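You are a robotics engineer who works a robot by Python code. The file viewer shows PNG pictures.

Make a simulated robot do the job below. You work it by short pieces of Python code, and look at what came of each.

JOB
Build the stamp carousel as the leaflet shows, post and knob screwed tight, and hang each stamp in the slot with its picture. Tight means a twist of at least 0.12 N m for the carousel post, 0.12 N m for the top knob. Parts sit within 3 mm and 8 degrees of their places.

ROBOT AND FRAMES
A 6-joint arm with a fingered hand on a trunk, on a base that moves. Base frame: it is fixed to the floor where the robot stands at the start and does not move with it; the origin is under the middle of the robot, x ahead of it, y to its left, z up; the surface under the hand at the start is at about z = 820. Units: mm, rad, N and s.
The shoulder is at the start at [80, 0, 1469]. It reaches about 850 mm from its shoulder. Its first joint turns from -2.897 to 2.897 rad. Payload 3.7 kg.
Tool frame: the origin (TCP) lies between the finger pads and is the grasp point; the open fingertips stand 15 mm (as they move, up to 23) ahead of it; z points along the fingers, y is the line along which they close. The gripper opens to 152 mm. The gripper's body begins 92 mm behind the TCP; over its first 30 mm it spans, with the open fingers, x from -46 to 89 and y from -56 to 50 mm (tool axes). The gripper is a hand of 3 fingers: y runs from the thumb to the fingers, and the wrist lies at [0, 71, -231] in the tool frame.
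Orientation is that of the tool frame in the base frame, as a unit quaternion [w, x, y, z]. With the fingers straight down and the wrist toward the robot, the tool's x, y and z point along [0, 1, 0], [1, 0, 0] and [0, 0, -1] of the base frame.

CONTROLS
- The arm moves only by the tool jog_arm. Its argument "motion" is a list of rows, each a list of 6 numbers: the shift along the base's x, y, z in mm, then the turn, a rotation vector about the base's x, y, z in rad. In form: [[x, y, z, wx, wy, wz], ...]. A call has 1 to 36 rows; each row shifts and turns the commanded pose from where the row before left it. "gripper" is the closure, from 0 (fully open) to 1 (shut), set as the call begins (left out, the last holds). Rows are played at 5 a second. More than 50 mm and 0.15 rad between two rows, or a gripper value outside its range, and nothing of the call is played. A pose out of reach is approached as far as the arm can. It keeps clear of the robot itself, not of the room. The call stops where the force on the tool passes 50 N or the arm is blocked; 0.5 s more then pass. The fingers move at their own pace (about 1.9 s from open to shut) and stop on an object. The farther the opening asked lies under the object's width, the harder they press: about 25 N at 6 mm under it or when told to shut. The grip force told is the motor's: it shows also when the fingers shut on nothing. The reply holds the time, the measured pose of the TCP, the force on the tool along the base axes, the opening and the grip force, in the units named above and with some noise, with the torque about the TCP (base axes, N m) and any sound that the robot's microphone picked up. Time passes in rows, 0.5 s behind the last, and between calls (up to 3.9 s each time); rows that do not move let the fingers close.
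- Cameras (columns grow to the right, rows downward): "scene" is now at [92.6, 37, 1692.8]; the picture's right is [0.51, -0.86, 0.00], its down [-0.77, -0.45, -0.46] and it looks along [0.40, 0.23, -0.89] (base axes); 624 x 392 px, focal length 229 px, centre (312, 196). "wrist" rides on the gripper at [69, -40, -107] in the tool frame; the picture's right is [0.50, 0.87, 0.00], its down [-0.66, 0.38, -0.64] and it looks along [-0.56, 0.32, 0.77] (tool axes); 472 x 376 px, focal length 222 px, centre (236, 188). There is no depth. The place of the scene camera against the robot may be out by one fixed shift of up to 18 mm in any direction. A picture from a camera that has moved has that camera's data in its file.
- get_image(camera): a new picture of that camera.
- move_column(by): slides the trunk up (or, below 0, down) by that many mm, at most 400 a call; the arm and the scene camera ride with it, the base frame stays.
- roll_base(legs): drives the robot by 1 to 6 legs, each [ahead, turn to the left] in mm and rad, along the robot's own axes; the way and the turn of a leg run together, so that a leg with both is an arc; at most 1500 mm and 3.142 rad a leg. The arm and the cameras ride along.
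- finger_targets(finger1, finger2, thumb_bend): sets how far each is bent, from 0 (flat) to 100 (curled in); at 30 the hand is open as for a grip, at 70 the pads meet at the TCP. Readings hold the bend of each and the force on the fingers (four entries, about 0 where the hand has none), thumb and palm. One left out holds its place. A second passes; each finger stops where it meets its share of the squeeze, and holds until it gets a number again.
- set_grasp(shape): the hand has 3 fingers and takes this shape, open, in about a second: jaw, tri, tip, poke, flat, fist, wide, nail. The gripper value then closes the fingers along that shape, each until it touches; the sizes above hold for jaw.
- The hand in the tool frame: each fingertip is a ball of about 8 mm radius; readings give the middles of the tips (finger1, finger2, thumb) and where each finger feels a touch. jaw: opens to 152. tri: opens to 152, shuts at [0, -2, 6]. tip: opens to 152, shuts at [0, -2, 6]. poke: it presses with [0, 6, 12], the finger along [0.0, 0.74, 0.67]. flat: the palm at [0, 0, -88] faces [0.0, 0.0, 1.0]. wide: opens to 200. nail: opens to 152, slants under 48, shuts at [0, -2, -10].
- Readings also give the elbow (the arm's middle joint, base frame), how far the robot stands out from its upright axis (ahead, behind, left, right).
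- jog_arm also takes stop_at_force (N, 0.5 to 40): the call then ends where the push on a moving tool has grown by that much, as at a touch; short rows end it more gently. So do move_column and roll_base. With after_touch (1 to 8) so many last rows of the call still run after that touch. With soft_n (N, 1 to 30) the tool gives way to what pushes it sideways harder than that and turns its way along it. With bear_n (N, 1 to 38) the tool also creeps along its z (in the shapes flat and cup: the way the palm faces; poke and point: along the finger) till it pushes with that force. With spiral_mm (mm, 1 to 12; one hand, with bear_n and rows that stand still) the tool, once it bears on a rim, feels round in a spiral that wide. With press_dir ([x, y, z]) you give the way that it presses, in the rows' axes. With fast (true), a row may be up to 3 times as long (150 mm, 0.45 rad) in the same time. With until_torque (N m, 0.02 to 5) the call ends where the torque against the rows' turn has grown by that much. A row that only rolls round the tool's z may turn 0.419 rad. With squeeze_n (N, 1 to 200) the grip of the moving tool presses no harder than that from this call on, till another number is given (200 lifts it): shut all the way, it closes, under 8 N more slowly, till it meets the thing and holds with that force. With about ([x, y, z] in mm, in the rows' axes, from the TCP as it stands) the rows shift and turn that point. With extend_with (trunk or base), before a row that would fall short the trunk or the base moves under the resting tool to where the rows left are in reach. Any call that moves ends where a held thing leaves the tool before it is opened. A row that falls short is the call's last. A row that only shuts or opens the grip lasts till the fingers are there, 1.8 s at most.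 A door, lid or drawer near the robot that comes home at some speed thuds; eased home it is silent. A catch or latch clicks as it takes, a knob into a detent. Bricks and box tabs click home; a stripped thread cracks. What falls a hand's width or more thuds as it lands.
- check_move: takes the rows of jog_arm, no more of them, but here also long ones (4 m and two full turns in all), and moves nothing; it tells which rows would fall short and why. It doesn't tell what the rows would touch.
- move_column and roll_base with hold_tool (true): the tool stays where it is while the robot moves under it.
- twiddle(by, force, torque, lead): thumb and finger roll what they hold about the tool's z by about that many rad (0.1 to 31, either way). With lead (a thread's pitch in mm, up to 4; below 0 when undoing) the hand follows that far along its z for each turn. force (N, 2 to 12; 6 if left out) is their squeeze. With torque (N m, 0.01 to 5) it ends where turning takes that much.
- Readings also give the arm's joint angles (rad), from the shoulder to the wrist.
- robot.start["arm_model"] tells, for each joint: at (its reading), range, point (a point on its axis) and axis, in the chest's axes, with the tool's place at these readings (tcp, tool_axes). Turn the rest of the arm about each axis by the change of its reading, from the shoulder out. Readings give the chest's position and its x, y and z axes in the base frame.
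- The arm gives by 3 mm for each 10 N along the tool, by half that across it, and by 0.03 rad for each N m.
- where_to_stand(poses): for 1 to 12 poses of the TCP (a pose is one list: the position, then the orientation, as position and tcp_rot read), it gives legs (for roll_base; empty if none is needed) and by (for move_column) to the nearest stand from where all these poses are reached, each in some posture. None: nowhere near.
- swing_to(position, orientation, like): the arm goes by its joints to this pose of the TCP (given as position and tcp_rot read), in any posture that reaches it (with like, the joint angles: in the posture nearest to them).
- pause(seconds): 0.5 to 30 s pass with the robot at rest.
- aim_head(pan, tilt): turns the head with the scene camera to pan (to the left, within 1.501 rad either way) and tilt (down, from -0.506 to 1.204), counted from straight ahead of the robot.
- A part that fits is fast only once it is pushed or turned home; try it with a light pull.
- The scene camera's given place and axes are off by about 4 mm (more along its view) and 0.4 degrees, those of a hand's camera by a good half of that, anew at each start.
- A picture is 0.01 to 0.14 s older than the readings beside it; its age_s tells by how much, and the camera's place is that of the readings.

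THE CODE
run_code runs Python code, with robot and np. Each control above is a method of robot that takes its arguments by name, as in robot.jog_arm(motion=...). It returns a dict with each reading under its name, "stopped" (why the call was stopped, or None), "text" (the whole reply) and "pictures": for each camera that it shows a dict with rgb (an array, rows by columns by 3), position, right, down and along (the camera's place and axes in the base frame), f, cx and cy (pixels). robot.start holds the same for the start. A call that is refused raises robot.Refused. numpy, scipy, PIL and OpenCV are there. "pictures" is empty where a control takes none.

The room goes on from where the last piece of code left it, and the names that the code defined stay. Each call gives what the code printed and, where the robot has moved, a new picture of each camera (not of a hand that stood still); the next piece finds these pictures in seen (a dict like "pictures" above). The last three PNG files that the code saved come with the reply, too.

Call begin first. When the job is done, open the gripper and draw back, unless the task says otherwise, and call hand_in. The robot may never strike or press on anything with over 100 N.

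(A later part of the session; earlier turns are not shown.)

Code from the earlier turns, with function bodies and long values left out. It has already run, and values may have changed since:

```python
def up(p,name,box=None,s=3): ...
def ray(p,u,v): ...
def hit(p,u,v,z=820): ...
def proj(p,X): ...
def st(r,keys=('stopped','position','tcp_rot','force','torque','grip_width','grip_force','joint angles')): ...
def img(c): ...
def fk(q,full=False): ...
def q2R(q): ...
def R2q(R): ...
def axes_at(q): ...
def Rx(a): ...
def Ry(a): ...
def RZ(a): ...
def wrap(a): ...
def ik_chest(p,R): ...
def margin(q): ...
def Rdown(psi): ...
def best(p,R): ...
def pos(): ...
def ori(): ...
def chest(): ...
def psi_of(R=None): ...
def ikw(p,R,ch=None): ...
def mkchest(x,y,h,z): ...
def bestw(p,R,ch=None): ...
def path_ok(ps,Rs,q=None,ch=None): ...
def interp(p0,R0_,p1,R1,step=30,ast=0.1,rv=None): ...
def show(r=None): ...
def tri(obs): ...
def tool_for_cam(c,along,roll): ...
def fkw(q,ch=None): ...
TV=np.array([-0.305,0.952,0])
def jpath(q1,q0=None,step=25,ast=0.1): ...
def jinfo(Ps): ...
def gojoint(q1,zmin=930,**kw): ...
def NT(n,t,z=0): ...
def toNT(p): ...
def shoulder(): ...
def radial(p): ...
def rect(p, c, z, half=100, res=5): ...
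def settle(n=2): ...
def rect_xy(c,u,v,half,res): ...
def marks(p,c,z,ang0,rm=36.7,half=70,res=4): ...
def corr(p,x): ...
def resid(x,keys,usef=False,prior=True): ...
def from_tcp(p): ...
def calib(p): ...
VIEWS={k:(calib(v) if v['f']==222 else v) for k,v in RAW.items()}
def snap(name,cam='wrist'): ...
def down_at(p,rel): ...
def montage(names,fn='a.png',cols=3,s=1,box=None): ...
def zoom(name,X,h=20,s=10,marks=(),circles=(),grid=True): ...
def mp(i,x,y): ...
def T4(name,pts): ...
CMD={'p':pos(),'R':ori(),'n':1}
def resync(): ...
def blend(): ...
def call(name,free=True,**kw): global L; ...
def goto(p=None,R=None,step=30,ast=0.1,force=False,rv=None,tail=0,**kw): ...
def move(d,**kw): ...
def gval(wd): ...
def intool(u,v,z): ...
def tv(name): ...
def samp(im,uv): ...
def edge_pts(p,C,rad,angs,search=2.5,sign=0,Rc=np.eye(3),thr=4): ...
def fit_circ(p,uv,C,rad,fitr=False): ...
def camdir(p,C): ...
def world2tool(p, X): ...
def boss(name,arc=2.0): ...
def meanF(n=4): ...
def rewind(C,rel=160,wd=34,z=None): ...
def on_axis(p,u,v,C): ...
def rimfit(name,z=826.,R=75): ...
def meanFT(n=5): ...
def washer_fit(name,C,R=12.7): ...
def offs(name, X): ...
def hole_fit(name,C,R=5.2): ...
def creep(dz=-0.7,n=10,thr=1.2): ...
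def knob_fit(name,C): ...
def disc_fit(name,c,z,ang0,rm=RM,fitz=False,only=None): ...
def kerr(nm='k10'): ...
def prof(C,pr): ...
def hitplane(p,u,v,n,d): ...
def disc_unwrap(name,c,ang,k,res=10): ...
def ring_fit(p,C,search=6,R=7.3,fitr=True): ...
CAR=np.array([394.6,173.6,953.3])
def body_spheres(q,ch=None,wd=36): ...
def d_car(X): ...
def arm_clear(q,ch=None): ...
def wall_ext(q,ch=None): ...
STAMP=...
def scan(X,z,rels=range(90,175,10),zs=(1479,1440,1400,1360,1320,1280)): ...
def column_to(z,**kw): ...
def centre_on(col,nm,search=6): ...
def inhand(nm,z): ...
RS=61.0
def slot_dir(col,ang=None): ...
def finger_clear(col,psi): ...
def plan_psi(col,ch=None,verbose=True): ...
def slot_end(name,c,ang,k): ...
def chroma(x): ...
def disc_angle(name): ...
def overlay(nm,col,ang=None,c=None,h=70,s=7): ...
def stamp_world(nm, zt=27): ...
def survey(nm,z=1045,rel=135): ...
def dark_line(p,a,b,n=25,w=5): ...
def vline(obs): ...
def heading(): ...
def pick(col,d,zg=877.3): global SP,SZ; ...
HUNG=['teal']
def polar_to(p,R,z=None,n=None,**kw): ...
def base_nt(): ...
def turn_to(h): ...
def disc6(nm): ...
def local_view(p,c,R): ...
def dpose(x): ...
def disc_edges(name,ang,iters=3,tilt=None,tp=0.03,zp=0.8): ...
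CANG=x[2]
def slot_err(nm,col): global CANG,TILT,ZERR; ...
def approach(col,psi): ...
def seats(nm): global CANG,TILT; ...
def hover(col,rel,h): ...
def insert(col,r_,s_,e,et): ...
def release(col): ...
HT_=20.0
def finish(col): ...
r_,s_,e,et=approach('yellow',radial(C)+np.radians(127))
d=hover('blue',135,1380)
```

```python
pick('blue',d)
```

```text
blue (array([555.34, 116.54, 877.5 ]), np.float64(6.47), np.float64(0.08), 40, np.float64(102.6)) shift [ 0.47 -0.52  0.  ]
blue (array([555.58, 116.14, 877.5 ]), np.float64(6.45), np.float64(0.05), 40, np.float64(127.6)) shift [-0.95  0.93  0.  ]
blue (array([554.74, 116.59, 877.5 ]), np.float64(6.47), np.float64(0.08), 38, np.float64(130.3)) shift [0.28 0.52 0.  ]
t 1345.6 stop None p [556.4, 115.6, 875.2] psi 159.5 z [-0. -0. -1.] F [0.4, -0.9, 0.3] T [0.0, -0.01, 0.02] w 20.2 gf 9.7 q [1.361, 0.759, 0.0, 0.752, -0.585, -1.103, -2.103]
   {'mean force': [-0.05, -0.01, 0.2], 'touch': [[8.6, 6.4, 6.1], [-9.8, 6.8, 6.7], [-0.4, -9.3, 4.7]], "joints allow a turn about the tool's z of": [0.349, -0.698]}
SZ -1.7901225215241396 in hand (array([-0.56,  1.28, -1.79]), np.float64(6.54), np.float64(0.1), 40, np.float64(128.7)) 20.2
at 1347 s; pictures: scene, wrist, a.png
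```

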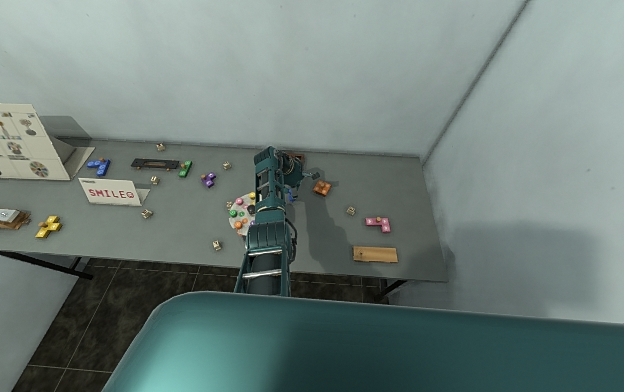

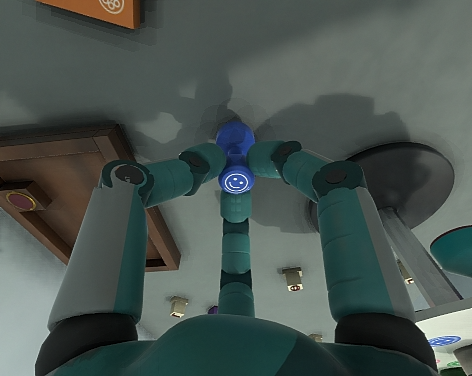

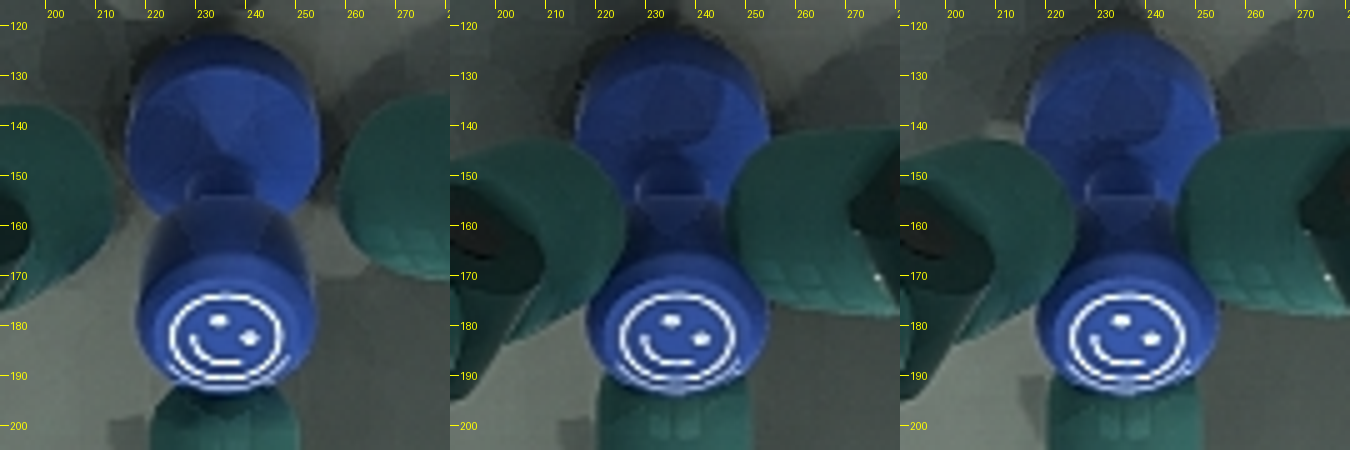

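```python
goto(np.r_[CMD['p'][:2],975],step=15);column_to(1479);show()
print(plan_psi('blue'))
print(base_nt(),heading(),toNT(pos()))
ch=chest()
for t in (-100,-50,0,50,100):
    ch2=(ch[0]+np.r_[TV[:2],0]*(t-base_nt()[1]),ch[1]);print(t,plan_psi('blue',ch2))
```

```text
t 1350.3 stop None p [556.4, 116.6, 1073.0] psi 159.5 z [-0. -0. -1.] F [0.6, -0.1, 0.0] T [0.0, 0.04, -0.02] w 20.0 gf 10.2 q [1.361, 0.761, 0.0, 1.131, -0.522, -1.429, -2.313]
   {'touch': [[8.5, 6.5, 5.4], [-9.5, 6.3, 4.5], [-0.3, -10.0, 6.1]]}
80:0.08/5 85:0.12/7 90:0.15/7 95:0.19/5 100:0.24/3 105:0.28/1 110:0.32/-0 115:0.36/-1 120:0.40/-2 125:0.44/-2 130:0.48/-2 135:0.51/-2 140:0.51/-2 145:0.42/-2 150:0.34/-1 155:0.25/1 160:0.16/2 165:0.07/4
(np.float64(6.773552195609538), 90, np.float64(2.154655788138442), np.float64(0.15471043912190763), np.float64(6.959864901036177))
[   2.88 -202.68 1476.5 ] 1.8810669465508774 [ 565.26  -58.7  1073.  ]
85:0.07/4 90:0.11/5 95:0.15/6 100:0.20/8 105:0.24/6 110:0.28/4 115:0.32/2 120:0.36/0 125:0.40/-1 130:0.44/-2 135:0.48/-2 140:0.51/-2 145:0.43/-2 150:0.34/-2 155:0.25/-2 160:0.17/-1 165:0.08/0
-100 (np.float64(6.9825683097975215), 100, np.float64(2.1208169373148875), np.float64(0.19651366195950426), np.float64(7.77615671139446))
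85:0.07/4 90:0.11/4 95:0.15/5 100:0.20/6 105:0.24/7 110:0.28/6 115:0.32/4 120:0.36/2 125:0.40/0 130:0.44/-1 135:0.48/-2 140:0.51/-2 145:0.43/-2 150:0.35/-2 155:0.26/-2 160:0.17/-2 165:0.09/-1
-50 (np.float64(7.401120815566593), 110, np.float64(2.1906047932722026), np.float64(0.28022416311331844), np.float64(6.053818579589695))
85:0.08/6 90:0.12/5 95:0.16/4 100:0.20/5 105:0.25/6 110:0.29/7 115:0.33/6 120:0.37/4 125:0.41/2 130:0.45/1 135:0.49/-1 140:0.52/-2 145:0.45/-2 150:0.36/-2 155:0.27/-2 160:0.19/-2 165:0.10/-2
0 (7.5, 115, np.float64(2.1739789410437957), np.float64(0.33134403324701167), np.float64(6.470061903393855))
85:0.10/7 90:0.14/6 95:0.19/5 100:0.23/4 105:0.27/5 110:0.31/6 115:0.35/7 120:0.39/7 125:0.43/5 130:0.47/3 135:0.51/1 140:0.54/-0 145:0.47/-1 150:0.38/-2 155:0.29/-2 160:0.20/-2 165:0.11/-2
50 (7.5, 120, np.float64(2.1603648165117004), np.float64(0.3920588488484762), np.float64(6.814506316348208))
95:0.22/6 100:0.26/5 105:0.30/4 110:0.34/4 115:0.38/5 120:0.42/7 125:0.46/7 130:0.50/5 135:0.54/3 140:0.57/1 145:0.49/-0 150:0.40/-1 155:0.31/-2 160:0.22/-2 165:0.12/-2
100 (7.5, 125, np.float64(2.151562285046271), np.float64(0.46269773266237557), np.float64(7.038848324087287))
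at 1350 s; pictures: scene, wrist
```

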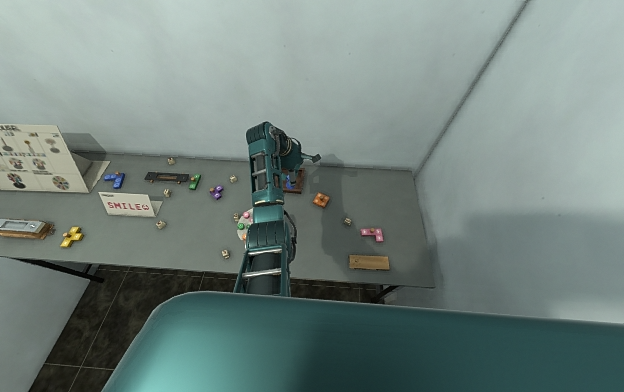

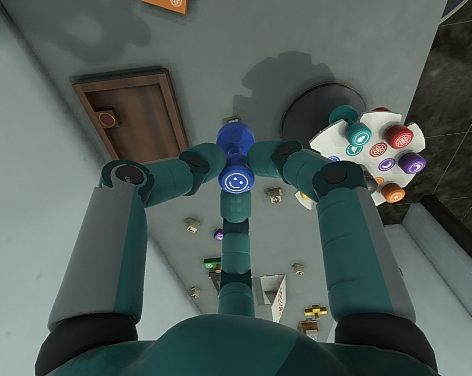

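```python
r=call('roll_base',legs=[[float(50-base_nt()[1]),0]]);show();print(base_nt(),heading());print(plan_psi('blue'))
```

```text
t 1352.8 stop None p [479.0, 355.5, 1075.3] psi 159.5 z [-0. -0. -1.] F [-0.3, 0.0, -0.1] T [-0.01, -0.02, 0.02] w 20.0 gf 9.5 q [1.361, 0.763, 0.0, 1.133, -0.522, -1.431, -2.314]
   {'touch': [[8.9, 5.9, 6.5], [-10.5, 6.0, 5.1], [0.1, -10.0, 5.4]]}
[   1.89   46.53 1477.7 ] 1.8825222336120997
85:0.11/7 90:0.15/6 95:0.19/5 100:0.23/4 105:0.27/5 110:0.31/6 115:0.36/7 120:0.40/7 125:0.44/5 130:0.47/3 135:0.51/1 140:0.54/-1 145:0.47/-1 150:0.38/-2 155:0.29/-2 160:0.20/-1 165:0.11/-2
(7.5, 120, np.float64(2.1674252916606993), np.float64(0.39610414061881016), np.float64(6.63548085769111))
at 1353 s; pictures: scene, wrist
```

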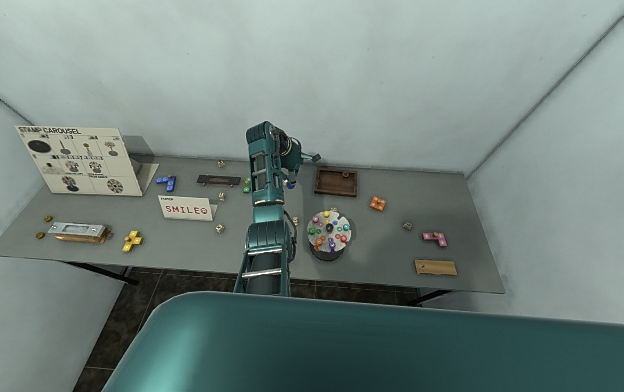

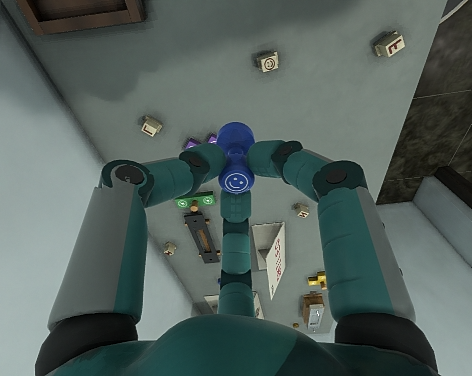

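```python
C=CAR+slot_dir('blue')*RS
r_,s_,e,et=approach('blue',radial(C)+np.radians(118));print(r_,s_,e,ZERR)
```

```text
(np.float64(-1.8500490071139888), np.float64(4.83)) -1.8479754822297536
t 1360.6 stop None p [499.5, 144.8, 977.8] psi 122.2 z [ 0.  0. -1.] F [0.1, -0.4, 0.1] T [0.02, 0.0, -0.01] w 20.5 gf 9.8 q [1.721, 0.681, 0.0, 0.929, -0.651, -1.347, -1.908]
   {'mean force': [0.16, -0.12, -0.47], 'touch': [[9.2, 6.1, 6.2], [-9.7, 6.3, 4.9], [-0.1, -9.6, 5.3]], "joints allow a turn about the tool's z of": [0.524, -0.873]}
(np.float64(-1.8849555921538759), np.float64(3.01))
i1 edges 149 res 0.19 centre off [-0.78  0.52  0.73] ang/tilt [-105.73   -0.29    0.68] stamp r 109.2 side 0.3 z -1.3
109.20754045032326 0.25122270498025256 [ 0.96 -0.27  0.  ] -1.3039837570944597
at 1361 s; pictures: scene, wrist, a.png
```

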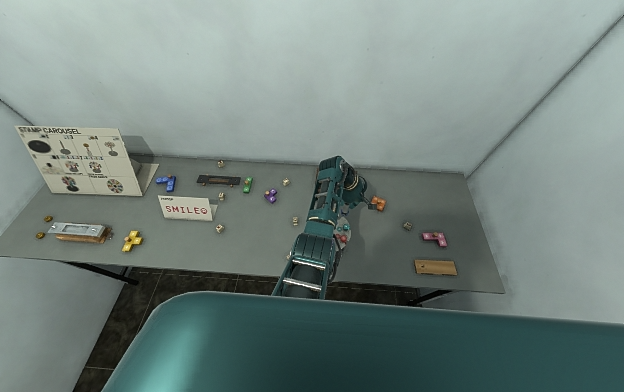

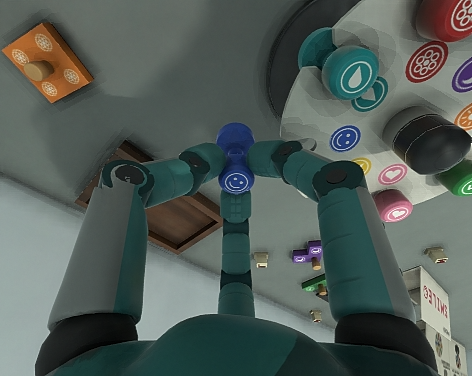

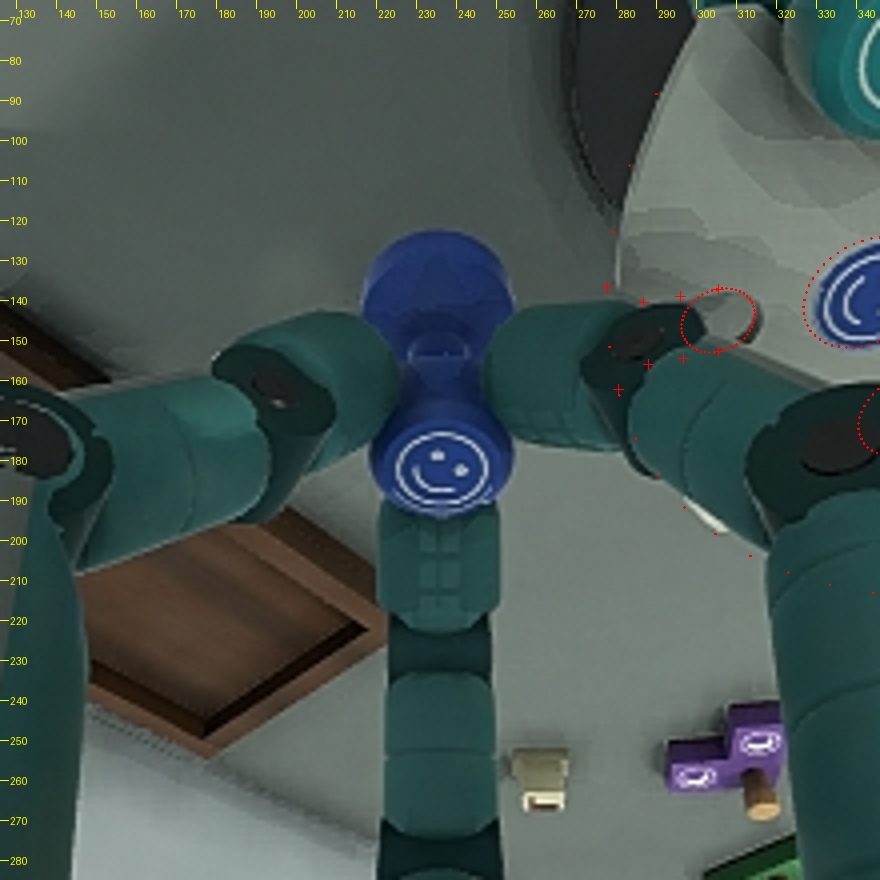

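```python
insert('blue',r_,s_,e,et)
```

```text
i2 edges 136 res 0.11 centre off [-0.56  0.58  0.07] ang/tilt [-105.72    0.02    0.65] stamp r 86.5 side 0.1 z 1.1
i3 edges 133 res 0.17 centre off [-1.22  1.38  0.3 ] ang/tilt [-105.37   -0.03    0.5 ] stamp r 65.7 side -1.0 z 0.3
t 1367.1 stop None p [452.7, 156.8, 978.5] psi 122.2 z [ 0.  0. -1.] F [0.3, -0.4, 0.8] T [-0.03, 0.01, -0.03] w 20.4 gf 10.0 q [1.677, 0.515, 0.0, 1.236, -0.648, -1.487, -1.96]
   {'mean force': [-0.11, -0.46, 0.14], 'touch': [[8.6, 5.5, 5.4], [-10.0, 5.9, 4.9], [-0.5, -9.7, 4.6]], "joints allow a turn about the tool's z of": [1.222, -0.873]}
i4 edges 128 res 0.11 centre off [-1.22  0.61  0.04] ang/tilt [-105.53   -0.14    0.52] stamp r 61.5 side -0.4 z 0.8
t 1370.6 stop None p [453.2, 157.3, 971.6] psi 122.2 z [ 0.  0. -1.] F [1.0, 0.3, 0.2] T [0.03, -0.01, -0.01] w 20.1 gf 9.2 q [1.676, 0.513, 0.0, 1.208, -0.649, -1.464, -1.941]
   {'mean force': [0.24, -0.14, 0.75], 'touch': [[9.1, 6.9, 6.8], [-9.2, 6.5, 5.1], [-0.8, -9.6, 5.6]], "joints allow a turn about the tool's z of": [1.222, -0.873]}
i5 edges 136 res 0.12 centre off [-0.72  1.3   0.27] ang/tilt [-105.42    1.18    0.02] stamp r 61.1 side -0.4 z -6.4
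at 1371 s; pictures: scene, wrist, a.png
```

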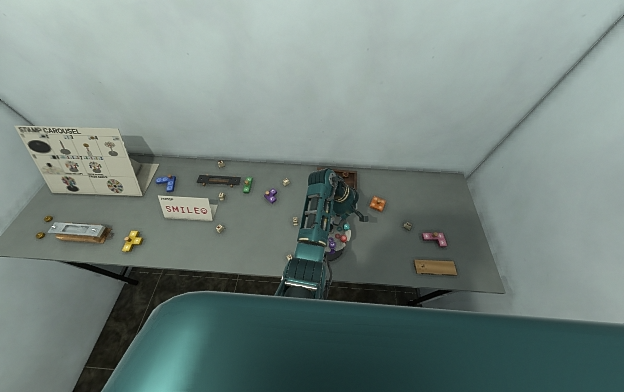

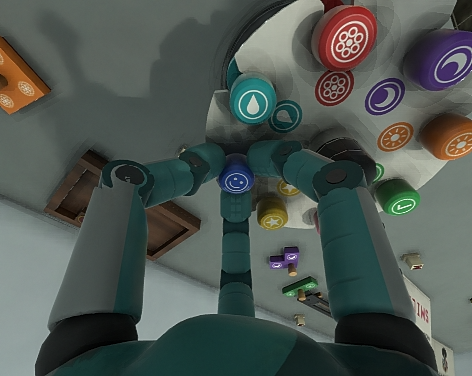

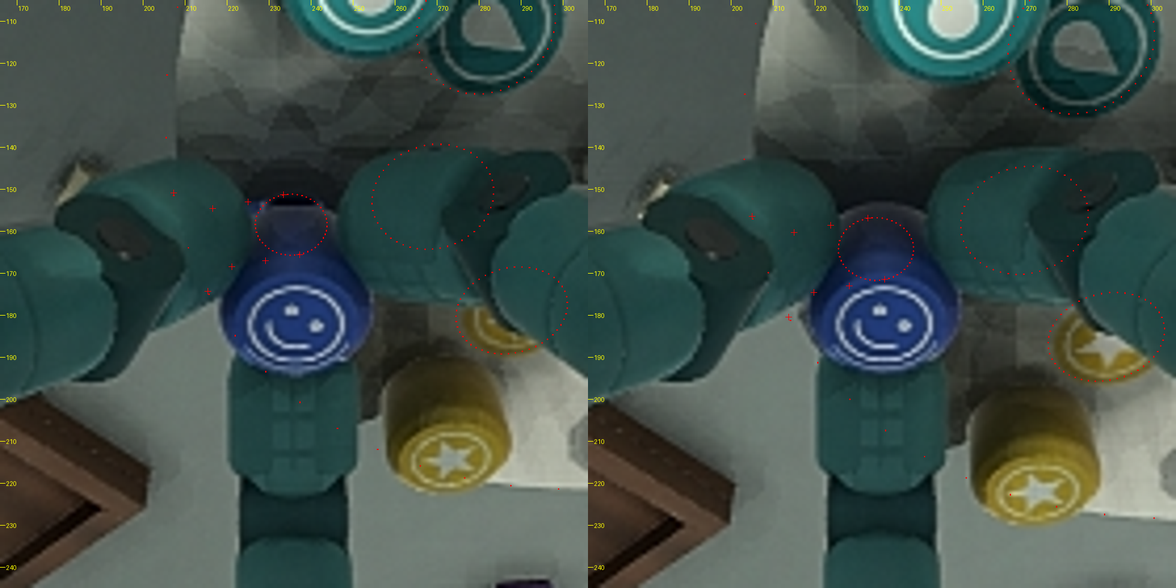

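```python
finish('blue')
```

```text
i5 edges 136 res 0.11 centre off [-0.72  1.3   0.26] ang/tilt [-105.43    1.18    0.01] stamp r 61.1 side -0.4 z -6.4
i5 edges 136 res 0.18 centre off [-1.01  0.58  0.95] ang/tilt [-105.35    2.17   -0.18] stamp r 61.2 side -0.3 z -6.4
t 1372.3 stop None p [452.8, 157.4, 970.3] psi 122.2 z [ 0.  0. -1.] F [0.4, -0.2, 2.2] T [-0.03, 0.05, 0.01] w 20.0 gf 10.2 q [1.676, 0.515, 0.0, 1.203, -0.649, -1.461, -1.939]
   {'mean force': [0.2, 0.06, 2.18], 'touch': [[9.7, 7.0, 7.8], [-10.1, 6.1, 4.5], [0.0, -10.2, 4.3]], "joints allow a turn about the tool's z of": [1.222, -0.873]}
t 1373.8 stop None p [453.1, 157.3, 970.3] psi 122.2 z [ 0.  0. -1.] F [1.4, 0.5, 3.2] T [0.0, 0.06, 0.01] w 34.9 gf 0.0 q [1.676, 0.515, 0.0, 1.201, -0.649, -1.461, -1.939]
   {'mean force': [0.66, -0.21, 1.86], 'touch': [[18.9, 15.8, 15.4], None, None], "joints allow a turn about the tool's z of": [1.222, -0.873]}
disc [394.31 174.63 951.74] ang/tilt [-105.53   -0.19    0.18] 255 0.18
   teal r 61.4 side -1.3 [6.53, 0.04, 40.0, 132.4]
   red r 60.8 side 0.9 [6.57, 0.05, 39.0, 58.9]
   purple r 60.4 side 0.8 [6.57, 0.07, 40.0, 118.0]
   orange r 60.7 side 1.0 [6.52, 0.1, 40.0, 70.8]
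   green r 60.3 side 0.7 [6.53, 0.13, 40.0, 110.6]
   pink r 60.3 side 0.2 [6.59, 0.12, 40.0, 49.3]
   yellow r 59.4 side -0.8 [6.55, 0.1, 39.0, 47.6]
   blue r 61.5 side -0.2 [6.55, 0.09, 39.0, 91.0]
at 1378 s; pictures: scene, wrist, b.png
```

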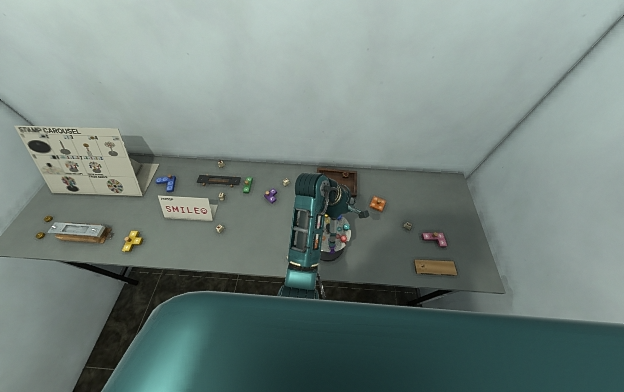

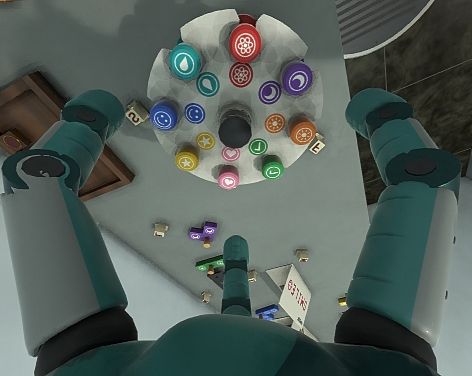

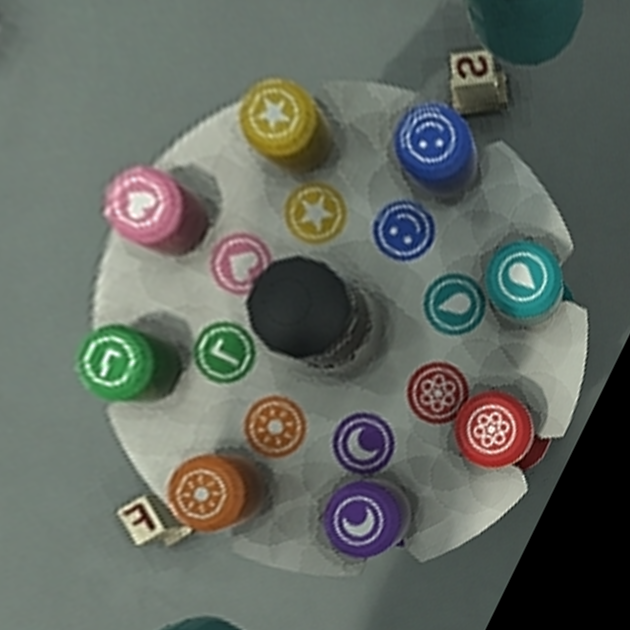

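```python
for rel in (95,165):
    try:
        survey('v1',rel=rel);c=seats('v1')
    except Exception as ex: print(rel,ex)
montage([rect(VIEWS['v1'],CAR,CAR[2]+HT_,90,3.5)],'b.png',cols=1)
print([k for k in VIEWS.keys()])
```

```text
disc [394.62 173.37 951.83] ang/tilt [-105.49    0.05    0.15] 259 0.2
   teal r 60.7 side -1.7 [6.54, 0.07, 40.0, 137.1]
   red r 60.6 side 0.1 [6.57, 0.06, 38.0, 65.7]
   purple r 60.8 side 0.0 [6.53, 0.04, 40.0, 123.5]
   orange r 61.5 side 0.9 [6.55, 0.07, 40.0, 67.9]
   green r 60.9 side 1.4 [6.56, 0.11, 40.0, 125.5]
   pink r 60.2 side 1.0 [6.55, 0.11, 40.0, 56.3]
   yellow r 58.9 side 0.0 [6.52, 0.18, 37.0, 22.6]
   blue r 60.7 side 0.0 [6.53, 0.11, 40.0, 78.6]
disc [394.13 173.89 951.83] ang/tilt [-105.5     0.02   -0.14] 264 0.2
   teal r 61.6 side -0.7 [6.56, 0.05, 40.0, 117.6]
   red r 60.6 side 1.4 [6.55, 0.05, 40.0, 64.7]
   purple r 59.9 side 1.0 [6.53, 0.13, 40.0, 109.8]
   orange r 60.1 side 0.8 [6.57, 0.12, 40.0, 79.8]
   green r 60.0 side 0.2 [6.48, 0.16, 40.0, 104.9]
   pink r 60.3 side -0.3 [6.58, 0.14, 38.0, 46.8]
   yellow r 60.0 side -0.9 [6.53, 0.09, 40.0, 65.4]
   blue r 62.0 side 0.1 [6.56, 0.06, 40.0, 94.2]
['green0', 'd0', 's_d0', 'd1', 'd2', 'd3', 'd4', 'd5', 'd6', 'd7', 'W', 'b0', 'b1', 'b2', 'b3', 'r0', 'r1', 'r2', 'r3', 'sh_tip', 'sh_nail', 'sh_tri', 'sh_jaw', 'p0', 'p1', 'p2', 'p3', 'p4', 'p5', 'p6', 'p7', 'p8', 'm0', 'm1', 'm2', 'm3', 'm4', 'm5', 'm6', 'm7', 't0', 't1', 'q0', 'q1', 'q2', 'w0', 'w1', 'w2', 'w3', 'w4', 'w5', 'w6', 'w7', 'w8', 'w9', 'w10', 'w11', 'w12', 'h0', 'h1', 'h2', 'h3', 'h4', 'h5', 'h6', 'h7', 'h8', 'h9', 'k0', 'k1', 'k2', 'k3', 'k4', 'k5', 'k6', 'k7', 'k8', 'k9', 'k10', 'k11', 'k12', 'k13', 'c0', 's0', 's1', 's2', 's3', 's4', 'i0', 'i1', 'i2', 'i3', 'i4', 'i5', 'i6', 'v0', 's_now', 'v1']
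at 1385 s; pictures: scene, wrist, b.png
```

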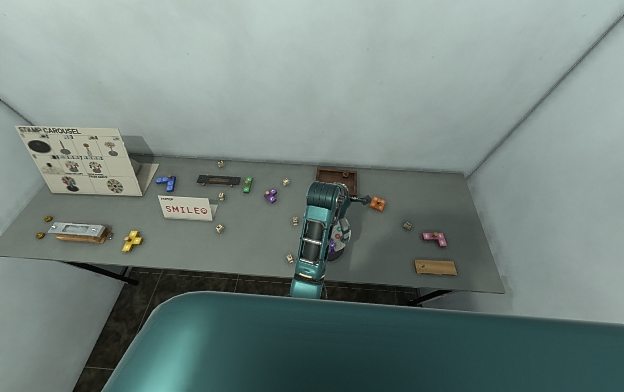

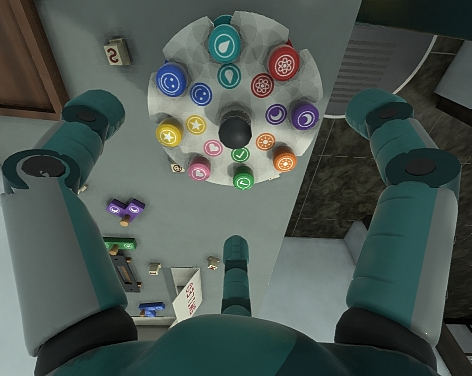

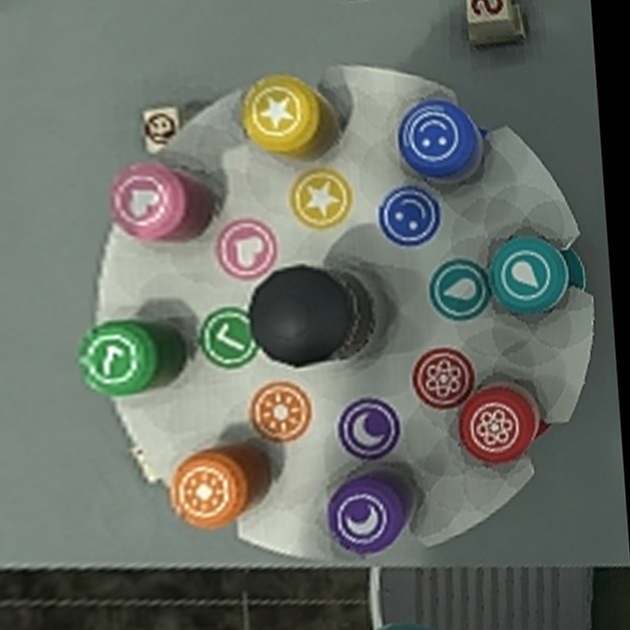

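```python
goto(np.r_[CAR[:2],1130],gripper=0.0,step=20);show()
P=NT(400,330,1150) if NT.__code__.co_argcount>2 else np.r_[NT(400,330)[:2],1150]
print(P)
polar_to(np.array(P,float),down_at(np.array(P,float),135),step=25);show()
call('pause',seconds=3)
im=robot.get_image(camera='scene')['pictures']['scene']
from PIL import Image
Image.fromarray(im['rgb']).crop((0,110,520,310)).resize((1560,600),Image.LANCZOS).save('a.png')
Image.fromarray(robot.start['pictures']['scene']['rgb']).resize((1248,784),Image.LANCZOS).save('b.png')
```

```text
t 1386.9 stop None p [394.5, 173.4, 1128.3] psi 171.9 z [-0. -0. -1.] F [0.2, 0.1, 0.3] T [-0.04, 0.0, 0.01] w 151.5 gf 0.1 q [1.709, 0.422, 0.0, 2.028, -0.208, -1.773, -2.941]
   {"joints allow a turn about the tool's z of": [0.873, 0.0]}
[ 280.15  436.16 1150.  ]
t 1390.4 stop None p [279.8, 435.8, 1150.7] psi 179.5 z [ 0. -0. -1.] F [0.3, -0.2, 0.6] T [0.02, -0.01, 0.0] w 151.5 gf 0.1 q [0.972, 0.538, 0.0, 1.909, -0.576, -1.915, -2.573]
   {"joints allow a turn about the tool's z of": [0.175, -0.524]}
at 1393 s; pictures: scene, wrist, a.png, b.png
```

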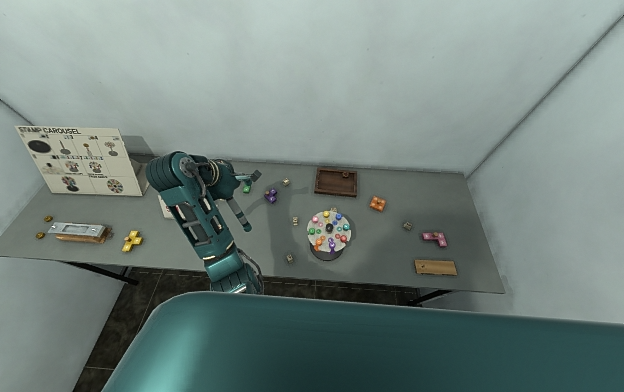

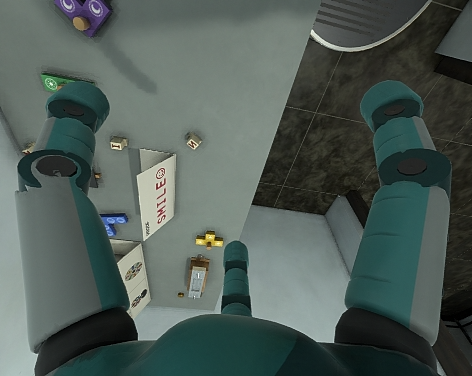

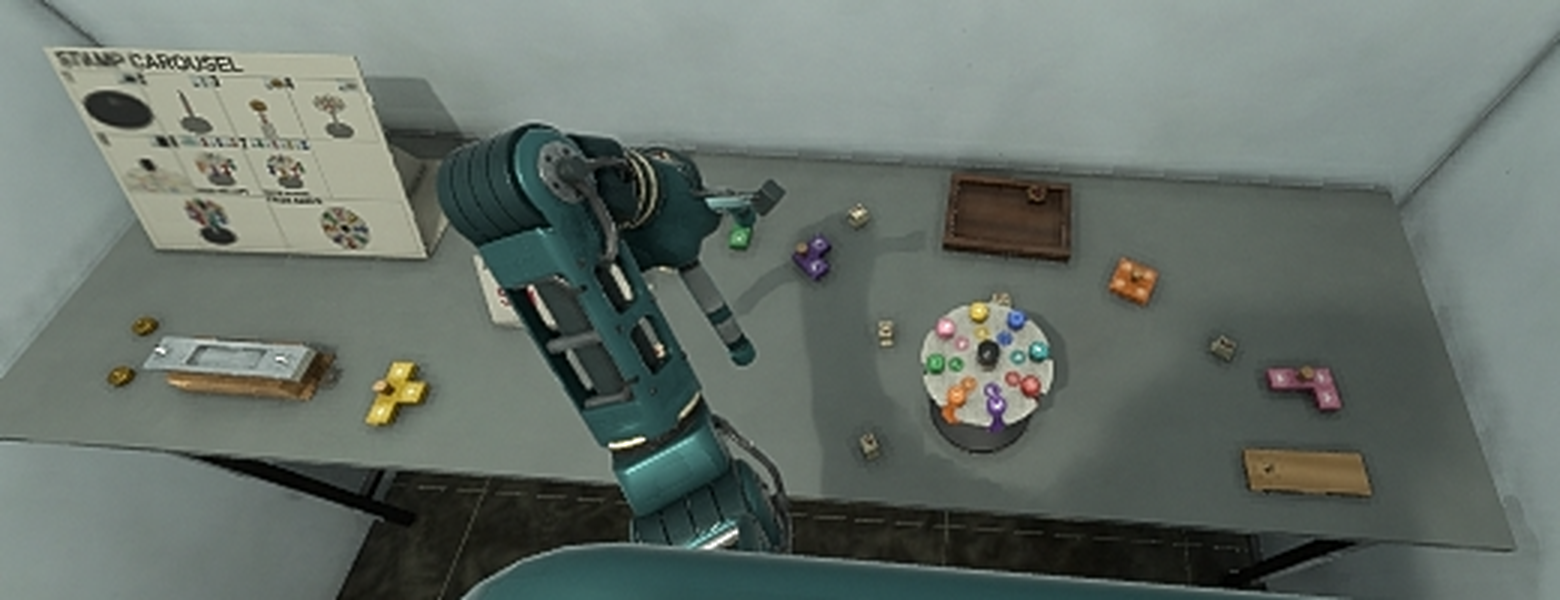

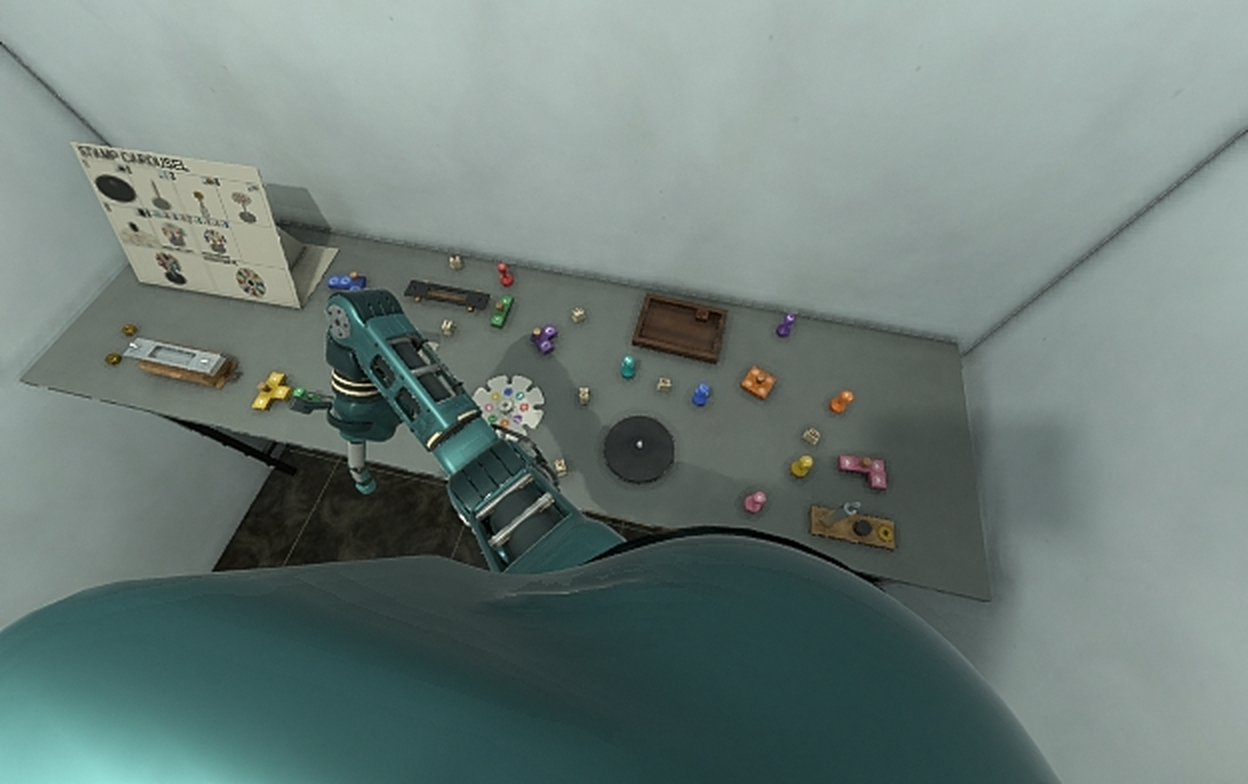

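Request:
hand_in()

```text
Handed in.
```

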